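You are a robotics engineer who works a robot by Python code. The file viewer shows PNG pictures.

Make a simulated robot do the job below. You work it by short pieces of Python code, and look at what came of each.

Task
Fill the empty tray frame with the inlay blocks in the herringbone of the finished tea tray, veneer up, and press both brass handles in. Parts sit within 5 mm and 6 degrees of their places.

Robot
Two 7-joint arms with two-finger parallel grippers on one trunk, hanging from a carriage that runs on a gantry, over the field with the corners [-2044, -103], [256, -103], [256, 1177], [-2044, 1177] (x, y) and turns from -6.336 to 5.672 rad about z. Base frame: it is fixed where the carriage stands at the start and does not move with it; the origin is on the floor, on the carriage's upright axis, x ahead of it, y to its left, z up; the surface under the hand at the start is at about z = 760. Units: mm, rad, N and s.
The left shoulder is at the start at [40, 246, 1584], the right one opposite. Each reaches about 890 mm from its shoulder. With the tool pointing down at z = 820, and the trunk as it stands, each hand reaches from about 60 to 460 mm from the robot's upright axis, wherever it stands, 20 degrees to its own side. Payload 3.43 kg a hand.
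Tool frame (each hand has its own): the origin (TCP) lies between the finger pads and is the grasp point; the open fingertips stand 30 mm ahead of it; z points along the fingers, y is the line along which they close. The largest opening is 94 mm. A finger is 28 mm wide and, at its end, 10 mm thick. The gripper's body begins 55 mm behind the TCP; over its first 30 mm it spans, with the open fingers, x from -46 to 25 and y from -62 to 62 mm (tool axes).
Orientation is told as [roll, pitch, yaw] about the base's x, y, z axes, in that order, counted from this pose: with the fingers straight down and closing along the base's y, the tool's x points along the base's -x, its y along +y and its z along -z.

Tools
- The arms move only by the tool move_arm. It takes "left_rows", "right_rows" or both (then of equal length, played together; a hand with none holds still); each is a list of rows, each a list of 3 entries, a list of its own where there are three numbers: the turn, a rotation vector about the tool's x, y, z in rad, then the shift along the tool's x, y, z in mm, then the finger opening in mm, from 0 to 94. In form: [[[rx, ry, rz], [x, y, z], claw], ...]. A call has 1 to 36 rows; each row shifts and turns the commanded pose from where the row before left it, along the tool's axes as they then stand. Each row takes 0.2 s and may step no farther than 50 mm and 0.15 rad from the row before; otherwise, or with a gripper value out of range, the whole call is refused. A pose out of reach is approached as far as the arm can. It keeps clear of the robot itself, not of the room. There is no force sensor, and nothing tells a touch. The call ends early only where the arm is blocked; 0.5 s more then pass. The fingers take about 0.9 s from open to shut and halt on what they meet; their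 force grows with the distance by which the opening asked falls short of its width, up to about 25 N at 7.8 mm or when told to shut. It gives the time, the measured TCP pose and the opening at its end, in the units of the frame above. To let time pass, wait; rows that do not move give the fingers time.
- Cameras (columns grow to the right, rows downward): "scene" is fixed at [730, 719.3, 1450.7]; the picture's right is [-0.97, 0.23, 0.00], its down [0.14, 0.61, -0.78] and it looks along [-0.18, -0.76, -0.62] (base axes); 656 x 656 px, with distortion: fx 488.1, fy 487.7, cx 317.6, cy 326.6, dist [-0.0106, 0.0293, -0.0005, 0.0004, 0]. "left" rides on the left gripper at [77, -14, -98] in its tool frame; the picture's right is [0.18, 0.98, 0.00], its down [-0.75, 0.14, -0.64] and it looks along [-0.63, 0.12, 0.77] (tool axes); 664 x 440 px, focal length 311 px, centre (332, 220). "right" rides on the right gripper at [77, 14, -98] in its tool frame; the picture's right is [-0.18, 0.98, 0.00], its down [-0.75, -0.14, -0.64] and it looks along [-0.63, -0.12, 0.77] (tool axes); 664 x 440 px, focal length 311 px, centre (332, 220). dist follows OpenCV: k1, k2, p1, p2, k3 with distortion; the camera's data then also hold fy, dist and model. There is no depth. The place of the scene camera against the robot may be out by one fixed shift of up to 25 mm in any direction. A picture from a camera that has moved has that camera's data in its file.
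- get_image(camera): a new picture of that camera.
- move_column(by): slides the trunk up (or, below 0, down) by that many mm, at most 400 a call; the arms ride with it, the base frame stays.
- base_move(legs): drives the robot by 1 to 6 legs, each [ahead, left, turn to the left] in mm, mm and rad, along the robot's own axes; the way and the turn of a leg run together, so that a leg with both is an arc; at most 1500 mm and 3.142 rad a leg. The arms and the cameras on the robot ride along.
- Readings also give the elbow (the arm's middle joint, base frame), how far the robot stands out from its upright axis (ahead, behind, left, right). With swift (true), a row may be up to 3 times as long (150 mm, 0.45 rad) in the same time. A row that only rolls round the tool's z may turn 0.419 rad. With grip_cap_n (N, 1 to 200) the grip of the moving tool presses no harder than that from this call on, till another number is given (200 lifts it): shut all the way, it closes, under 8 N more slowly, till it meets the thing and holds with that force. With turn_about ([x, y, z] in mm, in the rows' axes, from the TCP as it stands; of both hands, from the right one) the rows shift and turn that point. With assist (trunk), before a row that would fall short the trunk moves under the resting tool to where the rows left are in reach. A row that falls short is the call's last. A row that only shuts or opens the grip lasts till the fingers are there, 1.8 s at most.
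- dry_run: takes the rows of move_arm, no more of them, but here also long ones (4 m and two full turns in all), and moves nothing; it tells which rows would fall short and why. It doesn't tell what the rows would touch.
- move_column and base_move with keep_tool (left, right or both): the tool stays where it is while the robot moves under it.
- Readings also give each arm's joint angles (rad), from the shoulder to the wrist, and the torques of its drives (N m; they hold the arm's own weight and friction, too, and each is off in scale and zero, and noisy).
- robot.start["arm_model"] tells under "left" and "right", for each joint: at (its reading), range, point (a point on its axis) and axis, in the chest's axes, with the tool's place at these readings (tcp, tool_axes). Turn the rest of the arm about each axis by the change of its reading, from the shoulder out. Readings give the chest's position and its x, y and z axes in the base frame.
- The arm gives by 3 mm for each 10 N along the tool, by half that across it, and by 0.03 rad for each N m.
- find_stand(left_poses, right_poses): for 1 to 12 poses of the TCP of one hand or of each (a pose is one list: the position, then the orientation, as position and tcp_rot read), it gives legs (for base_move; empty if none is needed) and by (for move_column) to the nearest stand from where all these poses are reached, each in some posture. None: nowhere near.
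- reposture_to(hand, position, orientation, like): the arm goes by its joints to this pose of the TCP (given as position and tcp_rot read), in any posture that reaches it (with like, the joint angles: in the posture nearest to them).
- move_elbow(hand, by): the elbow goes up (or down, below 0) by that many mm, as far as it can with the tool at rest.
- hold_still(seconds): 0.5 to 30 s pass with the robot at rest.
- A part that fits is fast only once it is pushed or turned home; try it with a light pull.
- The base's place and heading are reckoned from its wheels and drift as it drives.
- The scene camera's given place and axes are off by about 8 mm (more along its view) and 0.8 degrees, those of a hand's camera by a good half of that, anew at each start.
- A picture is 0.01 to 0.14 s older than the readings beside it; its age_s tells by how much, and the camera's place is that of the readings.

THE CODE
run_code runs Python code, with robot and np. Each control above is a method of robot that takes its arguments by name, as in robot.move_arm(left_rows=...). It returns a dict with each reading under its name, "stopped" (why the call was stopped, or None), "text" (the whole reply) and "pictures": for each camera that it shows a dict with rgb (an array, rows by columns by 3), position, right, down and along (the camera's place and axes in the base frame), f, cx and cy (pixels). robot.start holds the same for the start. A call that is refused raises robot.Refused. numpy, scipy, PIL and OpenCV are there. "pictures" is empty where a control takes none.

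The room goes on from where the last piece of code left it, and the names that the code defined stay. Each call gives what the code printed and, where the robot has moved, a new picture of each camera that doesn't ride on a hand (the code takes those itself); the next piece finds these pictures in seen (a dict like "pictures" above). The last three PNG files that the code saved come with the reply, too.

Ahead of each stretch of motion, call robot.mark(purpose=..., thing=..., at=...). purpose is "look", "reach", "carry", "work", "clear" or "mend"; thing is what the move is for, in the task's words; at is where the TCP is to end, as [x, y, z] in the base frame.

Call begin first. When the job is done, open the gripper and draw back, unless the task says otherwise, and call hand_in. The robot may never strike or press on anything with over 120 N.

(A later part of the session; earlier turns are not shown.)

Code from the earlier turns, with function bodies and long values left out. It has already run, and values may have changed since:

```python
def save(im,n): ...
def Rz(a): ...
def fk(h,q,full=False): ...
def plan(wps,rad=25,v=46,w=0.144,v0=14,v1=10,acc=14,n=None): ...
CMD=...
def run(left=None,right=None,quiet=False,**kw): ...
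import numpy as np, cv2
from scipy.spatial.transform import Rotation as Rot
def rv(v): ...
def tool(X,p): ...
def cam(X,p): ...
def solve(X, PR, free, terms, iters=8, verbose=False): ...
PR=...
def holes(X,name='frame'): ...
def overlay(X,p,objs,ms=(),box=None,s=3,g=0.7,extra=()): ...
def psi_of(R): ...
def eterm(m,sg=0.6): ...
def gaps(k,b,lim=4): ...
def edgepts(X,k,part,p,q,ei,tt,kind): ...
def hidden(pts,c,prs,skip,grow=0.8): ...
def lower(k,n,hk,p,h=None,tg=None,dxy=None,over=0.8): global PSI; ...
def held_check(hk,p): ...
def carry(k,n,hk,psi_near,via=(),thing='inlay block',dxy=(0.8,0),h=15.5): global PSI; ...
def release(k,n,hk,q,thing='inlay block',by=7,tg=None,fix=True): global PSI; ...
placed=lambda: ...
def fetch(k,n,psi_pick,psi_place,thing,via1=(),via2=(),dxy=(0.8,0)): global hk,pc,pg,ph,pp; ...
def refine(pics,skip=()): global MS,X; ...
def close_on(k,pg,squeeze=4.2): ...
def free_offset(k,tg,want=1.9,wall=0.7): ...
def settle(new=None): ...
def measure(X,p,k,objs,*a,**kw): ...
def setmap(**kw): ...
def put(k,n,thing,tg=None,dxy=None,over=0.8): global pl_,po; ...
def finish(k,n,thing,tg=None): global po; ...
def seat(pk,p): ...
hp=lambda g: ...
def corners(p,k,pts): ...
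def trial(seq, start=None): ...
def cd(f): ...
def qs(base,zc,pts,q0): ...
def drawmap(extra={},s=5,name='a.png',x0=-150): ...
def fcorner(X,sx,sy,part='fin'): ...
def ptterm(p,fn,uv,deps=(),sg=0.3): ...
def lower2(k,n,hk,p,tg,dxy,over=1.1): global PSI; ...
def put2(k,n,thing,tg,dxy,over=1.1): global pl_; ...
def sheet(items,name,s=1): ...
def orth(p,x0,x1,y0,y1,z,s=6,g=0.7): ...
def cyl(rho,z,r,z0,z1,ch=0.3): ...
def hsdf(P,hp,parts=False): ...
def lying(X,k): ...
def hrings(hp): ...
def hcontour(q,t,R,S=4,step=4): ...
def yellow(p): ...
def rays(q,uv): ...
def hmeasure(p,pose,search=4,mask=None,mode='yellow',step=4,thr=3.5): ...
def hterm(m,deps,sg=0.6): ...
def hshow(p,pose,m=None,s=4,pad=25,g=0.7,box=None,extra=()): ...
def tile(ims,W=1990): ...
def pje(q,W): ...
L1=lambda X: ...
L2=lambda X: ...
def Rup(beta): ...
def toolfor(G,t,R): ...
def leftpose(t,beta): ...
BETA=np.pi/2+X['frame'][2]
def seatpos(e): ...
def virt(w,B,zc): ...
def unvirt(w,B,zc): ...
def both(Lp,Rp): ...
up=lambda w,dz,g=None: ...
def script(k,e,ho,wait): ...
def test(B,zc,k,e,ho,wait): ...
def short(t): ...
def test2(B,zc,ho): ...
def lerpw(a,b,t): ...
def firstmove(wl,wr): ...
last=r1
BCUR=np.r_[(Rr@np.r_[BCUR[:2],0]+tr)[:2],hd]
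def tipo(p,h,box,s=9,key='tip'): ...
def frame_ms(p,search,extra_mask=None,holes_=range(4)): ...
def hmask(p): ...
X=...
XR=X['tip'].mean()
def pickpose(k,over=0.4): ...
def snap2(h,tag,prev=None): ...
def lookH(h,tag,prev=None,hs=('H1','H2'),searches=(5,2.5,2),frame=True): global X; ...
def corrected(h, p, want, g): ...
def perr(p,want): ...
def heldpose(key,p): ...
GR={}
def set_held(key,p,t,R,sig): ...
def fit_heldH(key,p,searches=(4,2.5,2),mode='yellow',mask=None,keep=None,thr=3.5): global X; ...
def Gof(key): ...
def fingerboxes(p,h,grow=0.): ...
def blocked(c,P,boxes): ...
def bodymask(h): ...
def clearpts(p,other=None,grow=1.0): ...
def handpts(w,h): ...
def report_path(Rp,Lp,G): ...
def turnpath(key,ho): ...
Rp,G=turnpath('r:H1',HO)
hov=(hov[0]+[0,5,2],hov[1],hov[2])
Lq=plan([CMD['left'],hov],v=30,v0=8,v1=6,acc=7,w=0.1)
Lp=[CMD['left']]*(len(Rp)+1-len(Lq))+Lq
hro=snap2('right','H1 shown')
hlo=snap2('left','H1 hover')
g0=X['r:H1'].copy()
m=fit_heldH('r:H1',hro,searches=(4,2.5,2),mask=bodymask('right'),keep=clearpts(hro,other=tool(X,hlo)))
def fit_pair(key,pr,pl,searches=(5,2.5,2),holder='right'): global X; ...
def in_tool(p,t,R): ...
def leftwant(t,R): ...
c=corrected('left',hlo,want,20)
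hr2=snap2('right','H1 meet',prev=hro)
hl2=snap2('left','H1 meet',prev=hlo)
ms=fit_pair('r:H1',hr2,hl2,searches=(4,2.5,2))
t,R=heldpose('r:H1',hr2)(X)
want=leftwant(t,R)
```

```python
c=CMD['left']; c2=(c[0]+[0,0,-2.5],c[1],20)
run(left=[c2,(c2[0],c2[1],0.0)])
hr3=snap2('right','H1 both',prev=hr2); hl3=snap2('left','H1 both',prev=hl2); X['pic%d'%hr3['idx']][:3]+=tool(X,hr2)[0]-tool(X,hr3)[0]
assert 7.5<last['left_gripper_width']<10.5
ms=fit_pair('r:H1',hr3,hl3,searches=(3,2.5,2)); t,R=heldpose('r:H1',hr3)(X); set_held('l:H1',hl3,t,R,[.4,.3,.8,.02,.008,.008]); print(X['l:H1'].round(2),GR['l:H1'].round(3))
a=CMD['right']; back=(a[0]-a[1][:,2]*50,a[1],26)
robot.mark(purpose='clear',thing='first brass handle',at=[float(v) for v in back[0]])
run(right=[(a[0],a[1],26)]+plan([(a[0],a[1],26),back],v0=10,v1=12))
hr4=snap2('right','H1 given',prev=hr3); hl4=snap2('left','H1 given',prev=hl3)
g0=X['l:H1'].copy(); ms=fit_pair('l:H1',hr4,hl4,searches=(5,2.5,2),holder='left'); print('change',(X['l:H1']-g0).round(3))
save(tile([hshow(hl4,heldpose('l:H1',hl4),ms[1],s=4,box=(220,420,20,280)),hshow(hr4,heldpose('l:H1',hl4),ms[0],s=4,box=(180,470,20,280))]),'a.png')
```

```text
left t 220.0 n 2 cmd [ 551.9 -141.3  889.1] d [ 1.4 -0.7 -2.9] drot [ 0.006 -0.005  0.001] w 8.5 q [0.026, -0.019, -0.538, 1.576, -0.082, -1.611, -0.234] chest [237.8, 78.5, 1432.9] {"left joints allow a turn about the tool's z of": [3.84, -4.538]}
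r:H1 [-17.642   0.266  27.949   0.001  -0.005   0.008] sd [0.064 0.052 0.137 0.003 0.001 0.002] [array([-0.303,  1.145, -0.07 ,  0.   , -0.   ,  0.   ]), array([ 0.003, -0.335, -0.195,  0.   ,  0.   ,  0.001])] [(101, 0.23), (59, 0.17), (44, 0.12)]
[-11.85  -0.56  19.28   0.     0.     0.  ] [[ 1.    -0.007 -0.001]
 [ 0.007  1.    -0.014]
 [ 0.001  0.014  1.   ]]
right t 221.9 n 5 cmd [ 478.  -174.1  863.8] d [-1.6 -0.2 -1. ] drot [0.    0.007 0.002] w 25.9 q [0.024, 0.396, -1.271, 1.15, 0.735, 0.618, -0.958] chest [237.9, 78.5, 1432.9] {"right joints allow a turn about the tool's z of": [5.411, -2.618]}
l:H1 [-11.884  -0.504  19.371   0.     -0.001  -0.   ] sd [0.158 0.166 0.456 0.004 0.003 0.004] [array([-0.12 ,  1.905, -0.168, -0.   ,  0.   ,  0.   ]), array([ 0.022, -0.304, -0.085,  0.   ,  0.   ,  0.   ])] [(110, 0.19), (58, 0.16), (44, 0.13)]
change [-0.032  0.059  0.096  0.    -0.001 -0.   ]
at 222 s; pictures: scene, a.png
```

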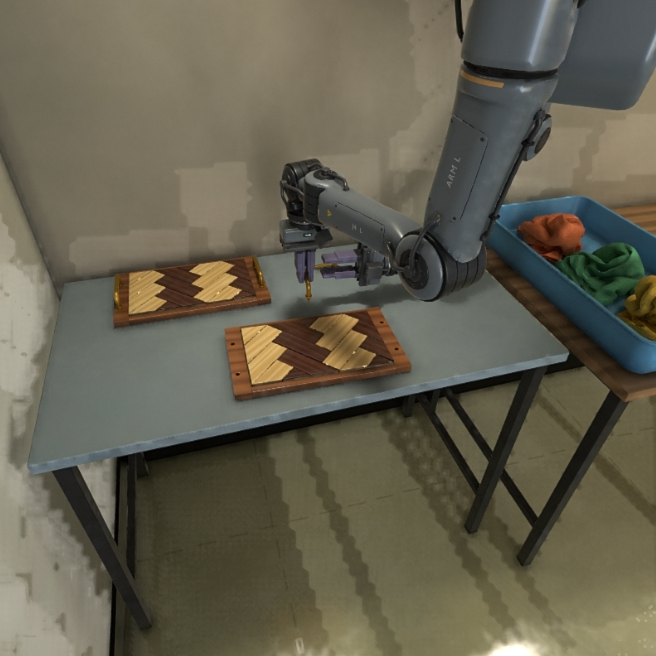

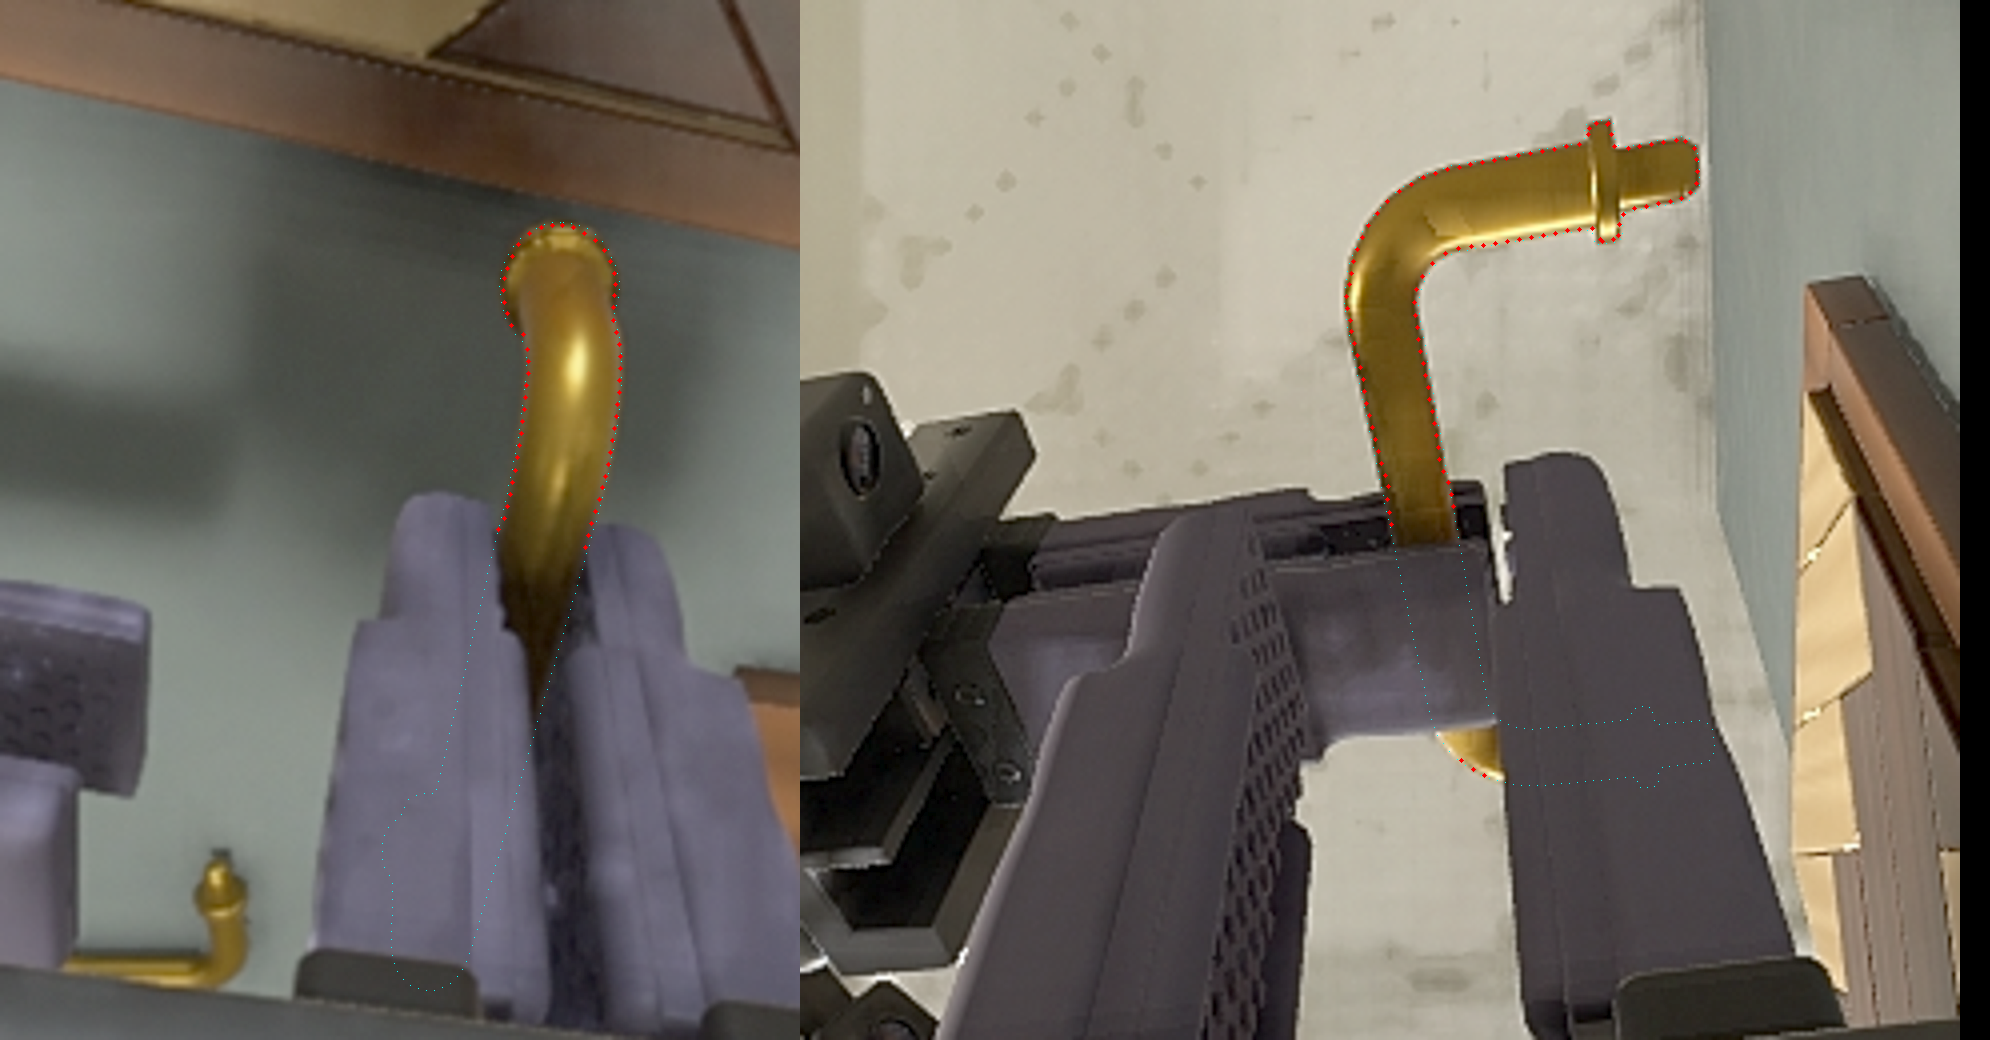

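```python
def center_prior(key):
    # the pads hold the bar centred and parallel
    def fn(X):
        g=X[key]; R=GR[key]@rv(g[3:]); return np.array([(g[1]+R[1,0]*(XR-g[0])-0.05)/0.2,R[1,0]/0.003])
    return ([key],fn,1.0)
def refit_left(key,pr,pl,ms):
    global X
    X,sd,res=solve(X,PR,[key,'pic%d'%pr['idx']],[hterm(ms[0],[key,'pic%d'%pl['idx']]),hterm(ms[1],[key]),center_prior(key)],iters=4)
    print(key,X[key].round(3),sd[key].round(3),Rot.from_matrix(Gof(key)[1]).as_rotvec().round(4),[float(np.median(np.abs(r_)).round(2)) for r_ in res])
refit_left('l:H1',hr4,hl4,ms)
def insertpose(key,e,h,dxy=(0,0)):
    # tool pose with the collars h above the rim
    return toolfor(Gof(key),seatpos(e)+[dxy[0],dxy[1],h],Rup(np.pi/2+X['frame'][2]))
want=insertpose('l:H1',1,18,(0,-8)); c=corrected('left',hl4,want,0.0); a=CMD['left']
m=lerpw(a,c,0.8); m=(m[0]+[0,0,9],m[1],0.0)
robot.mark(purpose='carry',thing='first brass handle',at=[float(v) for v in insertpose('l:H1',1,0)[0]])
run(left=plan([a,m,c],rad=60,v1=6))
def lookF(tag,prev=None,key=None,searches=(5,2.5,2),holes_=range(4)):
    global X
    p=snap2('left',tag,prev); kp='pic%d'%p['idx']; em=None
    if key:
        _,_,mm=hcontour(cam(X,p),*heldpose(key,p)(X),S=1,step=8); em=(cv2.dilate(mm,np.ones((7,7),np.uint8))>0).astype(np.uint8)
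    for se in searches:
        FM=frame_ms(p,se,em,holes_); X,sd,res=solve(X,PR,[kp],[eterm(m) for m in FM],iters=3)
    p['ms']=FM; print(tag,X[kp].round(3),'sd',sd[kp][:3].round(2),'off',(tool(X,p)[0]-p['cmd']['left'][0]).round(2),[(m['k'],len(r_),float(np.median(np.abs(r_)).round(2))) for m,r_ in zip(FM,res)]); return p
def pegerr(key,p,e):
    t,R=heldpose(key,p)(X); H_=holes(X); L,hb=X['hp'][:2]; lp=X['hp'][7]
    near_=t+R@[L,0,hb+lp]; far_=t+R@[-L,0,hb+lp]; hn,hf=sorted(H_[2*e:2*e+2],key=lambda v:-v[1])
    print('peg tips from holes: near',(near_-hn).round(2),'far',(far_-hf).round(2),'lean',Rot.from_matrix(R@Rup(np.pi/2+X['frame'][2]).T).as_rotvec().round(4)); return near_-hn,far_-hf
def rings(e,rs=((5.0,0),)):
    an=np.linspace(0,2*np.pi,40); return [h_+np.c_[r_*np.cos(an),r_*np.sin(an),np.full(40,-d_)] for h_ in holes(X)[2*e:2*e+2] for r_,d_ in rs]
i1=lookF('H1 over holes',key='l:H1'); pegerr('l:H1',i1,1); r_i1=snap2('right','H1 over holes')
save(overlay(X,i1,['frame'],i1['ms'],box=(0,664,0,330),s=3),'a.png')
save(tile([hshow(i1,heldpose('l:H1',i1),None,s=8,box=(310,410,30,150),extra=rings(1)),hshow(r_i1,heldpose('l:H1',i1),None,s=6,box=(360,500,70,250),extra=rings(1))]),'b.png')
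```

```text
l:H1 [-11.884  -0.318  19.415  -0.001  -0.001  -0.005] [0.149 0.115 0.402 0.004 0.003 0.003] [ 0.0132 -0.0024  0.002 ] [0.19, 0.16, 1.19]
left t 223.9 n 8 cmd [720.9  -8.5 847.8] d [ 0.  -1.9  0.8] drot [ 0.001 -0.001  0.001] w 8.5 q [-0.005, 0.026, 0.017, 1.51, -0.278, -1.491, -0.606] chest [237.9, 78.5, 1432.9] {"left joints allow a turn about the tool's z of": [4.189, -2.967]}
H1 over holes [-0.161 -0.311 -0.24  -0.     0.     0.   ] sd [0.16 0.19 0.31] off [ 0.36 -1.34 -0.03] [('frame', 21, 0.04), ('hole', 12, 0.75)]
peg tips from holes: near [-1.28 -8.91 11.23] far [-1.25 -8.9  11.81] lean [-0.0065  0.0018  0.0003]
at 224 s; pictures: scene, a.png, b.png
```

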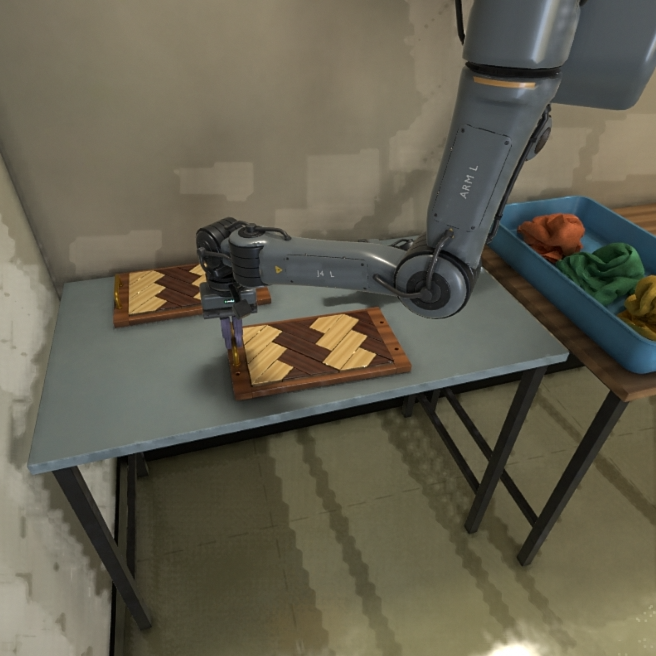

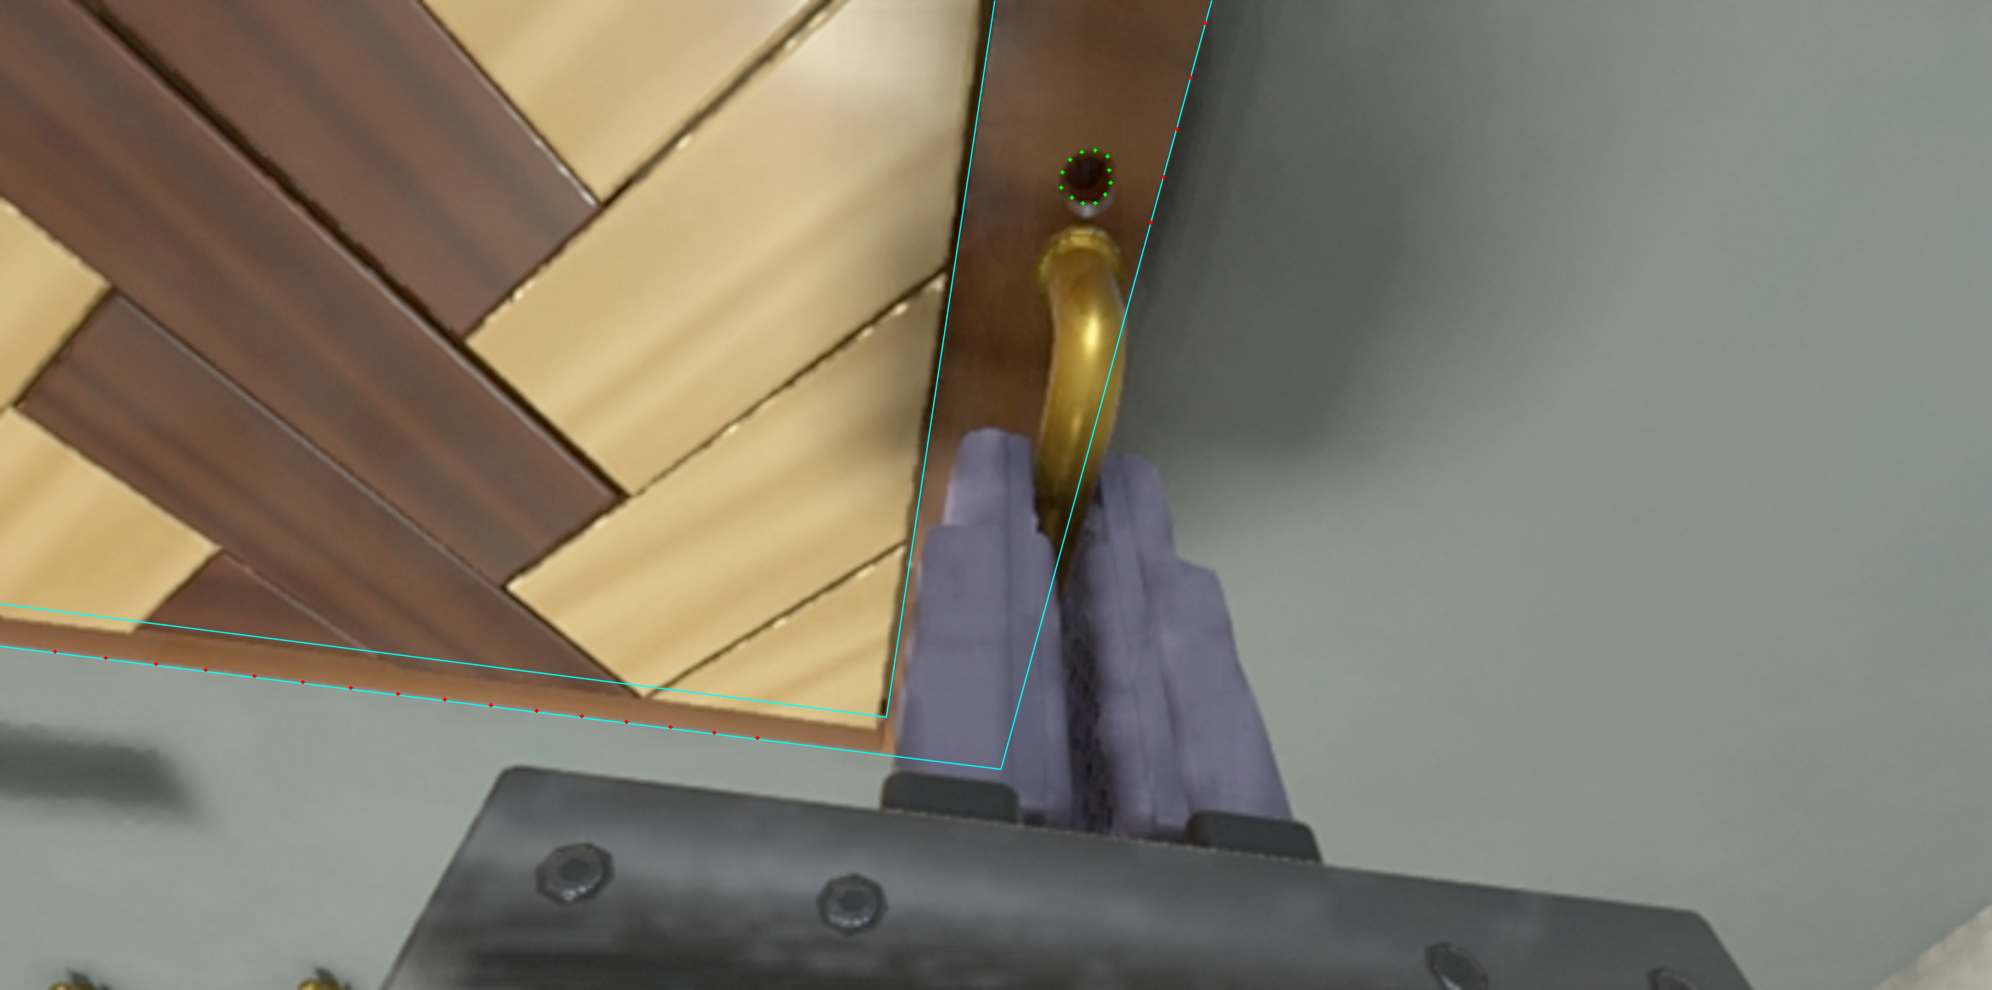

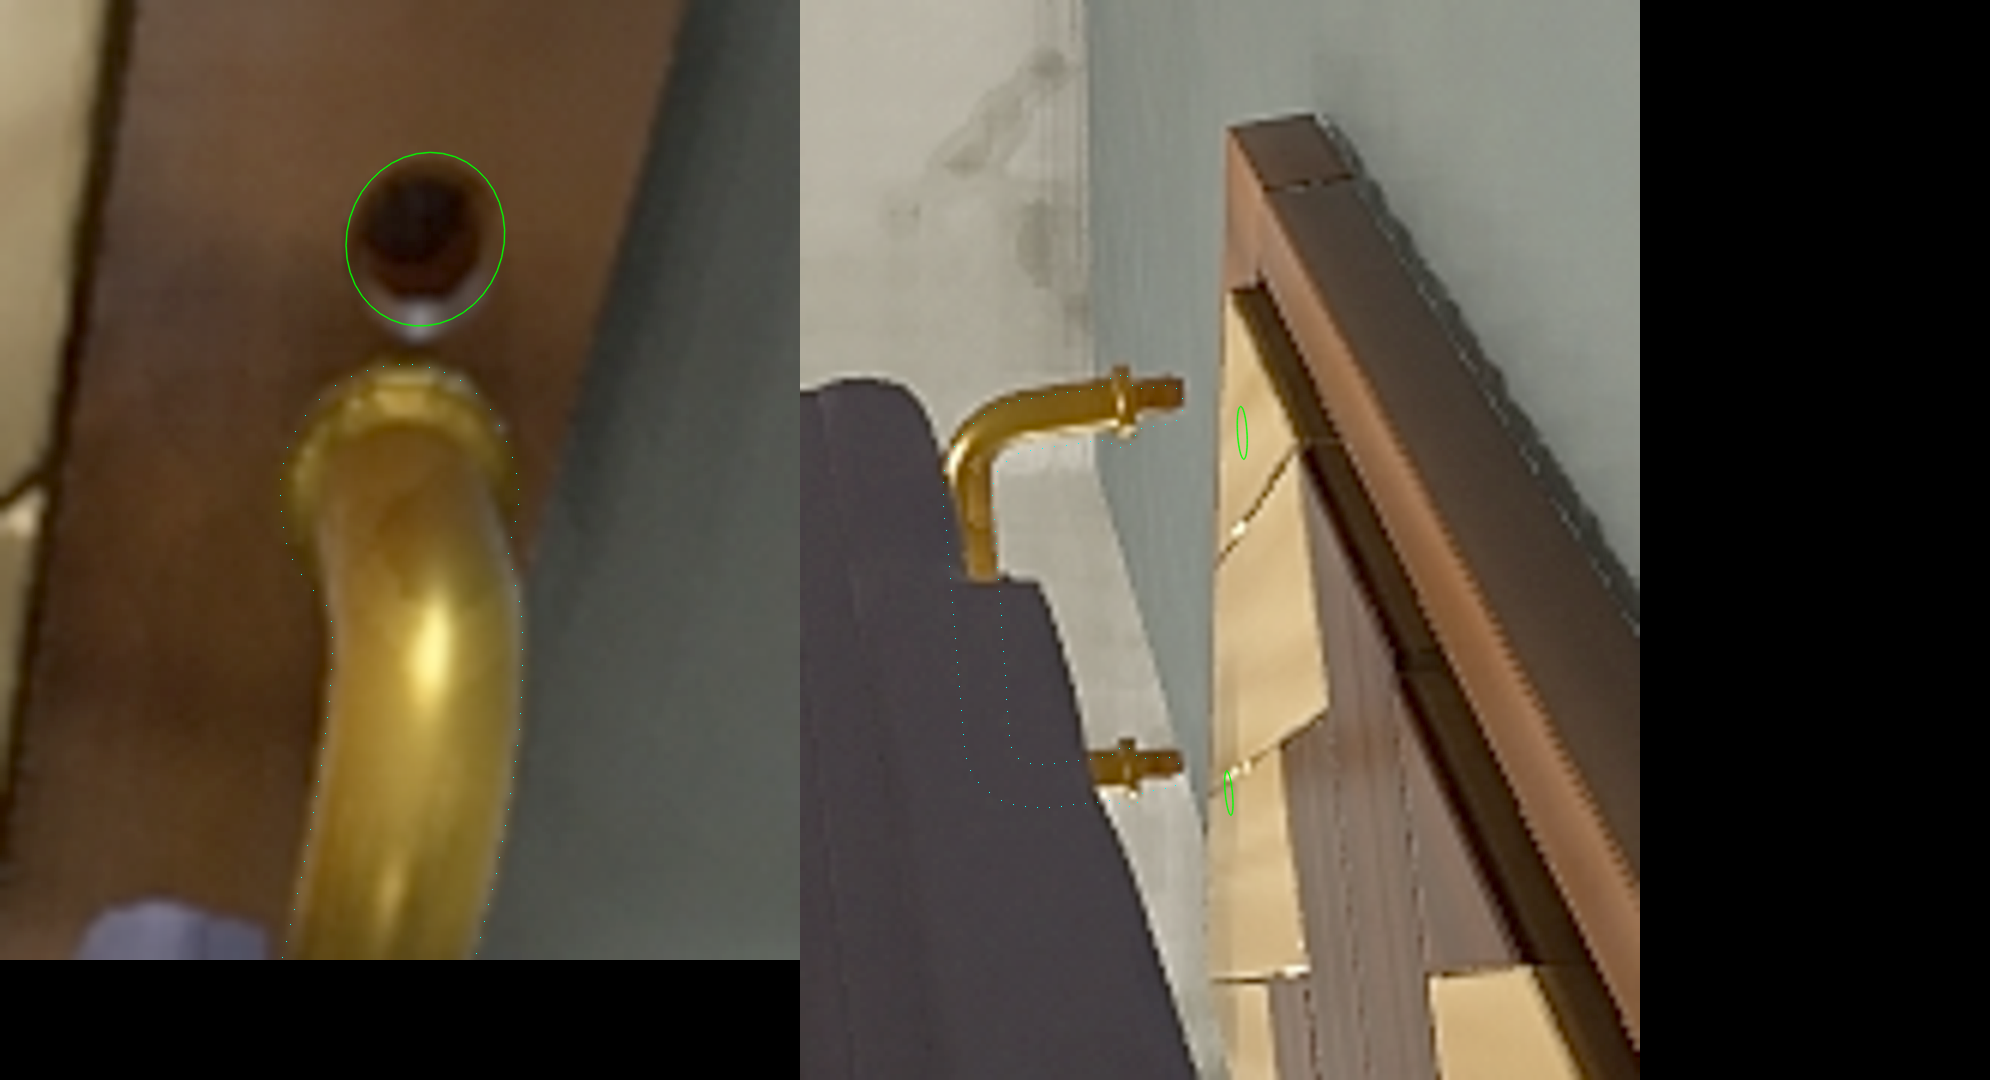

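```python
LP=X['hp'][7]
want=insertpose('l:H1',1,LP+1.8,(0,-0.3)); c=corrected('left',i1,want,0.0)
run(left=plan([CMD['left'],c],v0=5,v1=3,acc=3))
i2=lookF('H1 at holes',prev=i1,key='l:H1',searches=(3,2.5,2),holes_=()); pegerr('l:H1',i2,1); r_i2=snap2('right','H1 at holes')
save(tile([hshow(i2,heldpose('l:H1',i2),None,s=8,box=(310,410,30,150),extra=rings(1)),hshow(r_i2,heldpose('l:H1',i2),None,s=6,box=(360,500,70,250),extra=rings(1))]),'b.png'); print(last['left_joint torques'],last['left_position'])
```

```text
left t 225.0 n 3 cmd [722.   -0.2 838.1] d [ 0.5 -1.1  0.3] drot [ 0.004 -0.003  0.   ] w 8.5 q [-0.01, 0.04, 0.017, 1.489, -0.278, -1.466, -0.606] chest [237.9, 78.5, 1432.9] {"left joints allow a turn about the tool's z of": [4.712, -2.793]}
H1 at holes [-0.789 -0.907  0.484 -0.     0.     0.001] sd [0.19 0.56 0.47] off [ 0.2  -1.5  -0.01] [('frame', 14, 0.06)]
peg tips from holes: near [-0.08 -0.28  1.92] far [-0.16 -0.27  1.66] lean [ 0.0029 -0.0007 -0.0008]
[8.26, 0.74, 0.32, 7.14, -0.03, -0.06, 0.03] [722.5, -1.3, 838.4]
at 225 s; pictures: scene, b.png
```

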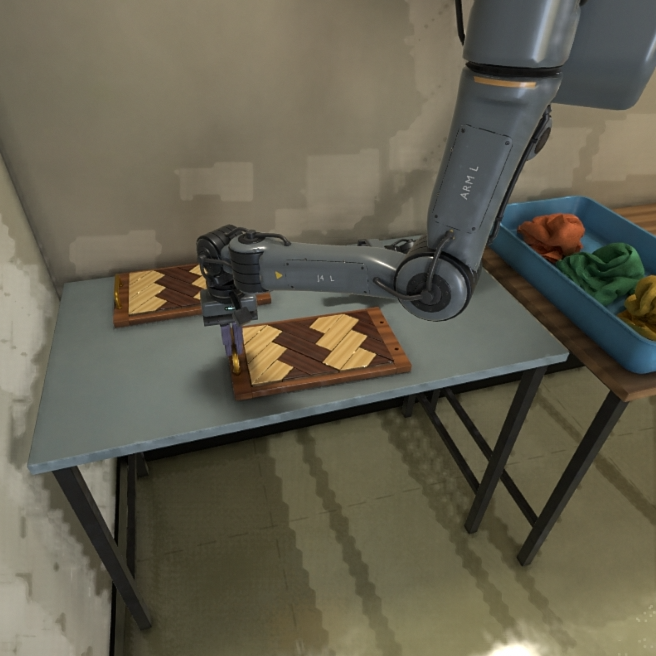

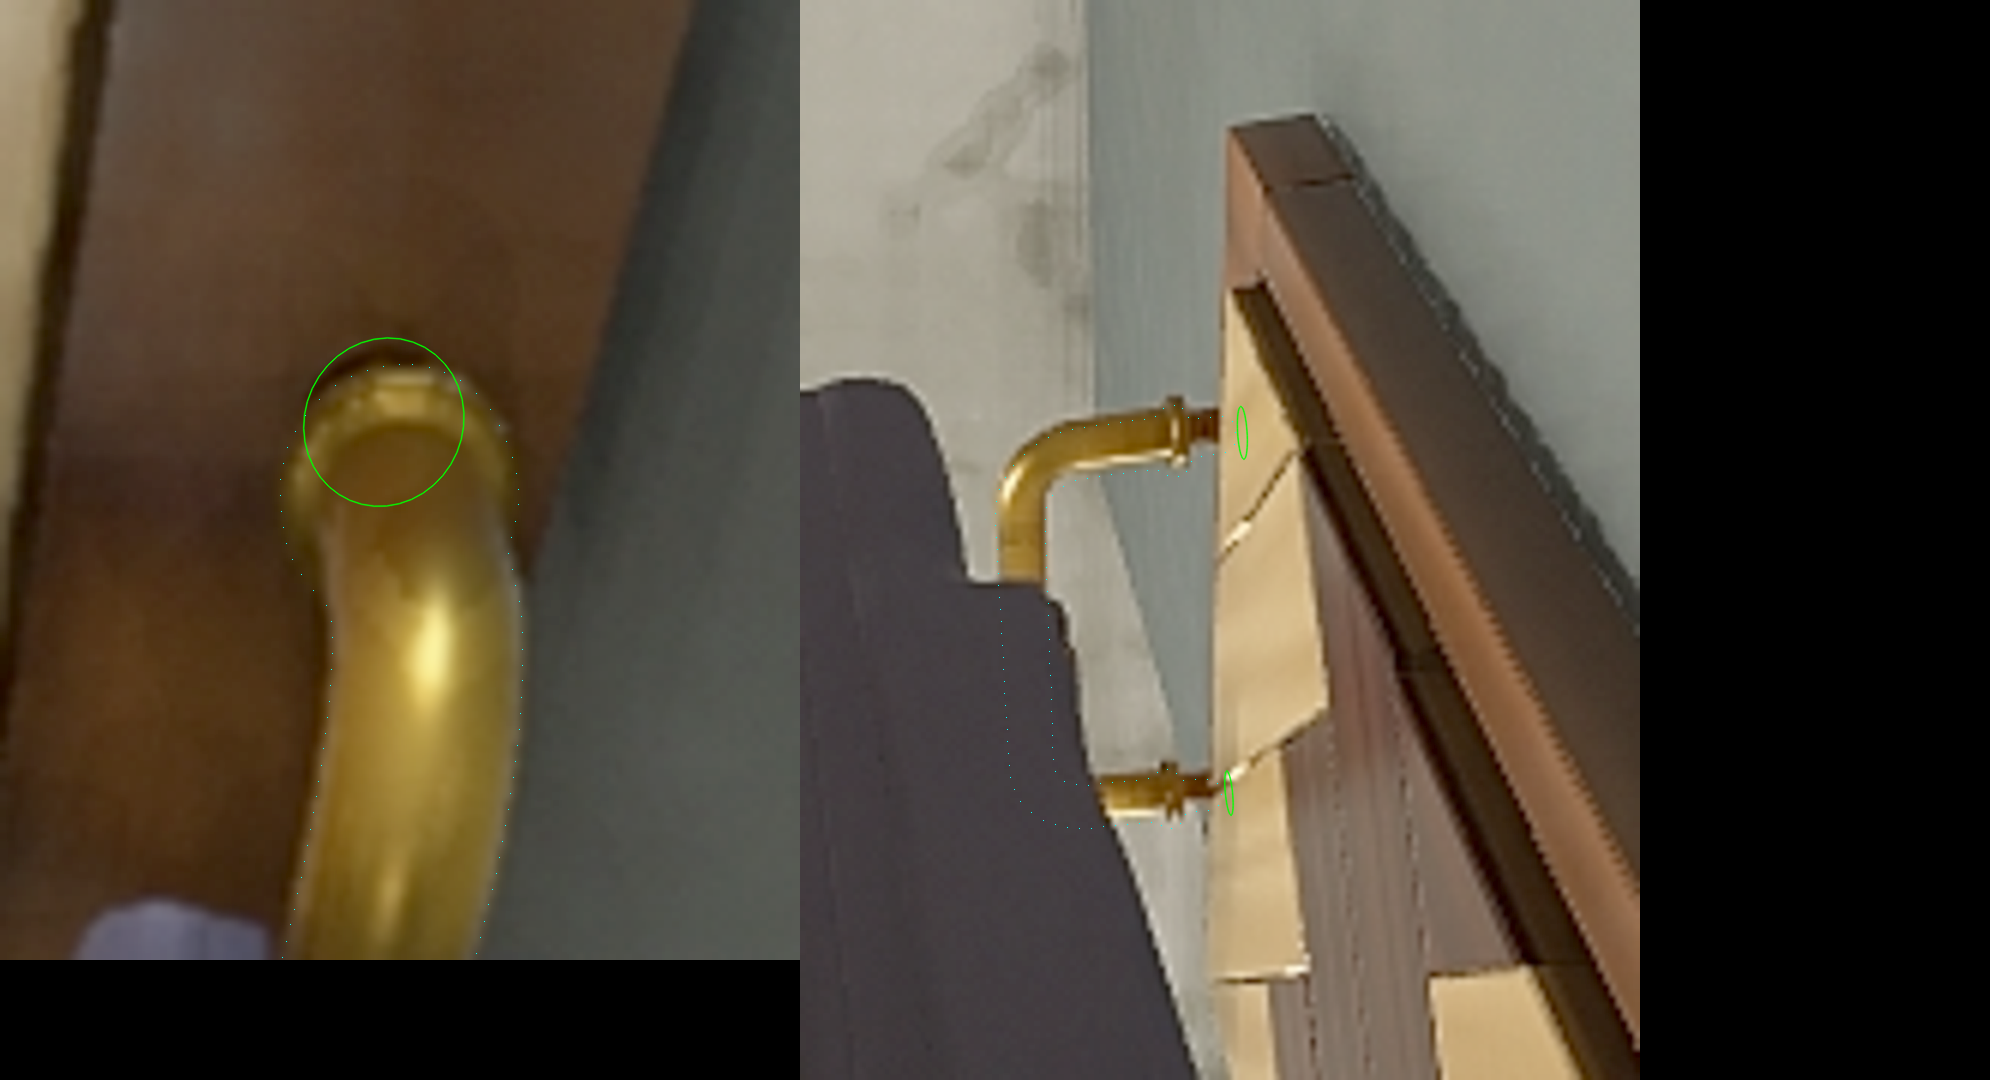

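```python
def force(r,h='left',ref=None):
    # rough force at the tool from the drive torques, against a reading in free air
    q=r[h+'_joint angles']; p,R,pts,axs=fk(h,q,True); J=np.cross(axs,p-pts)/1000; dt=np.array(r[h+'_joint torques'])-np.array(ref[h+'_joint torques'])
    return (Rz(BCUR[2])@np.linalg.lstsq(J[:6],dt[:6],rcond=None)[0]).round(1)
def status(tag,prev,key,e,ref):
    p=lookF(tag,prev=None,key=key,searches=(4,2.5,2),holes_=()); pegerr(key,p,e); pr=snap2('right',tag)
    print('collar height',(heldpose(key,p)(X)[0][2]-seatpos(e)[2]).round(2),'force',force(last,ref=ref),last['left_joint torques'],'w',last['left_gripper_width'],last['stopped'])
    return p,pr
free1=last; want=insertpose('l:H1',1,0,(0,-0.3)); c=corrected('left',i2,want,0.0); SEAT=c
robot.mark(purpose='work',thing='first brass handle',at=[float(v) for v in want[0]])
run(left=plan([CMD['left'],c],v=3,v0=2.5,v1=3,acc=1))
i3,r_i3=status('H1 in',i2,'l:H1',1,free1)
save(tile([hshow(i3,heldpose('l:H1',i3),None,s=8,box=(310,410,30,150),extra=rings(1)),hshow(r_i3,heldpose('l:H1',i3),None,s=6,box=(360,500,70,250),extra=rings(1))]),'b.png')
```

```text
left t 226.0 n 4 cmd [722.2  -0.1 826.7] d [ 0.7 -0.1  3.2] drot [ 0.007 -0.004 -0.   ] w 8.5 q [-0.005, 0.047, 0.009, 1.457, -0.272, -1.44, -0.604] chest [237.7, 78.7, 1433.1] {"left joints allow a turn about the tool's z of": [4.712, -2.618]}
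H1 in [-0.765 -1.008  0.585 -0.     0.     0.   ] sd [0.19 0.57 0.46] off [-0.14 -0.11  3.51] [('frame', 14, 0.04)]
peg tips from holes: near [-0.34  1.25 -5.98] far [-0.36  1.26 -6.23] lean [ 0.0027 -0.     -0.0003]
collar height 3.49 force [ 2.5 -1.8 -6.7] [7.67, 0.63, 0.6, 5.48, 0.1, 0.3, 0.02] w 8.5 None
at 226 s; pictures: scene, b.png
```

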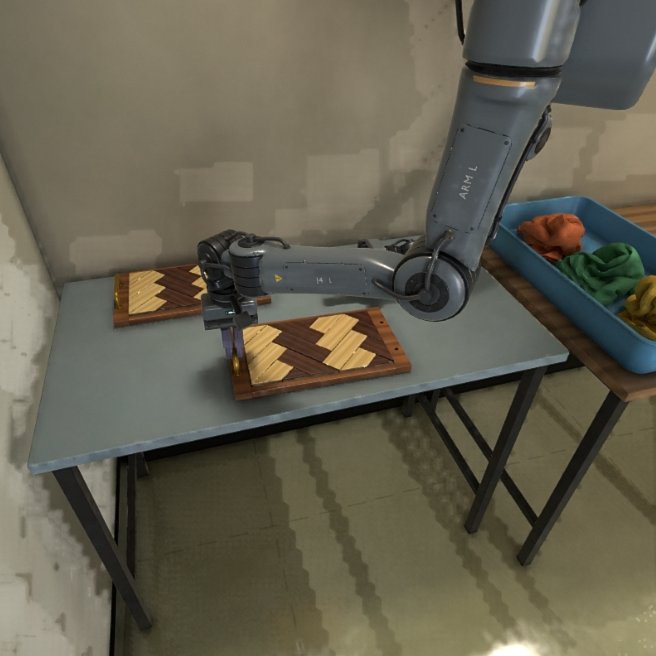

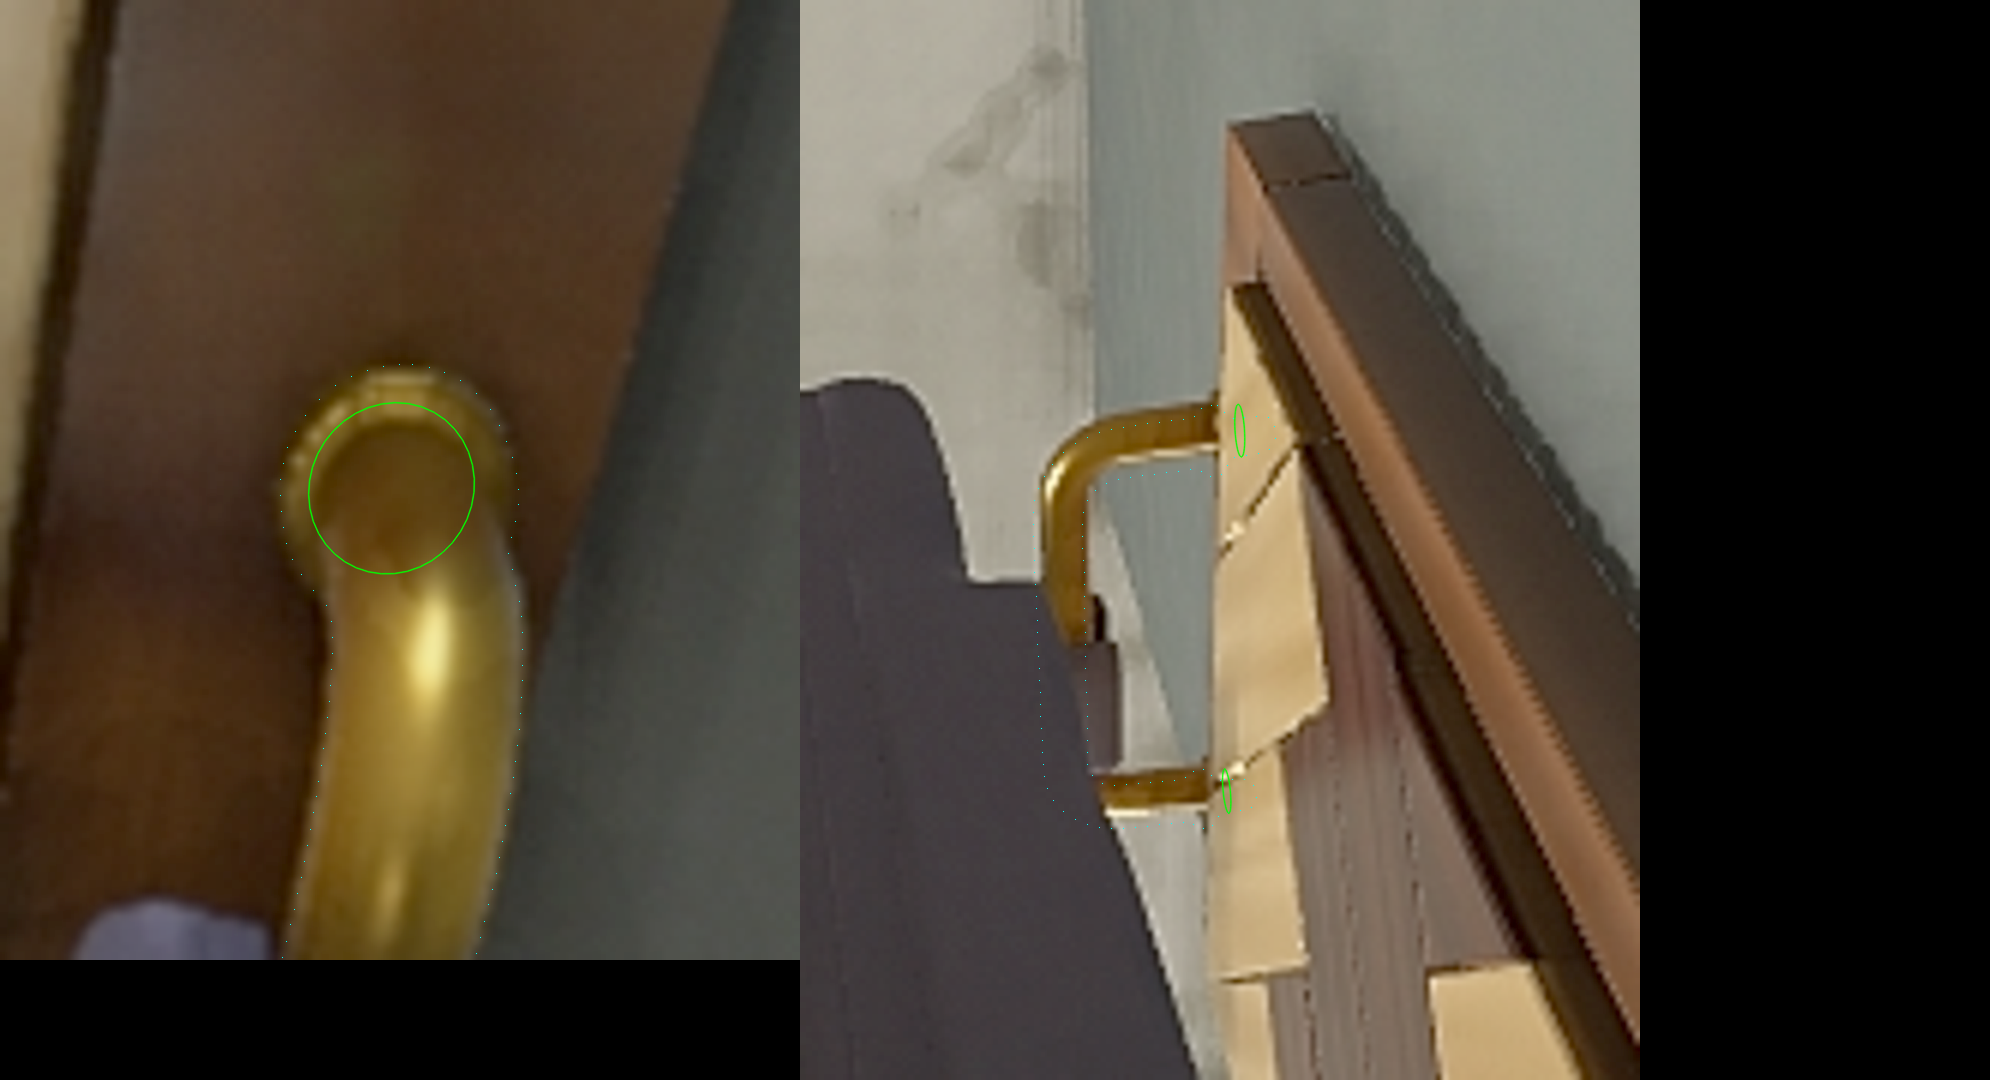

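```python
c=up(SEAT,-7); run(left=[up(SEAT,-2.5),up(SEAT,-5),c])
i4,r_i4=status('H1 pressed',i3,'l:H1',1,free1)
save(tile([hshow(i4,heldpose('l:H1',i4),None,s=8,box=(310,410,30,150),extra=rings(1)),hshow(r_i4,heldpose('l:H1',i4),None,s=6,box=(360,500,70,250),extra=rings(1))]),'b.png')
```

```text
left t 226.9 n 3 cmd [722.2  -0.1 819.7] d [-0.4 -0.7  7.2] drot [ 0.007 -0.001  0.002] w 8.6 q [-0.002, 0.049, 0.005, 1.447, -0.271, -1.433, -0.602] chest [237.9, 78.8, 1433.0] {"left joints allow a turn about the tool's z of": [4.712, -2.443]}
H1 pressed [ 0.148 -0.466  0.343 -0.     0.     0.   ] sd [0.18 0.58 0.46] off [ 0.14 -1.13  7.22] [('frame', 15, 0.03)]
peg tips from holes: near [-0.16  0.22 -9.28] far [-0.11  0.23 -9.51] lean [0.0025 0.0012 0.0005]
collar height 0.21 force [  4.7  -2.  -12.8] [6.21, 1.45, 0.97, 4.03, 0.22, 0.94, 0.01] w 8.6 None
at 227 s; pictures: scene, b.png
```

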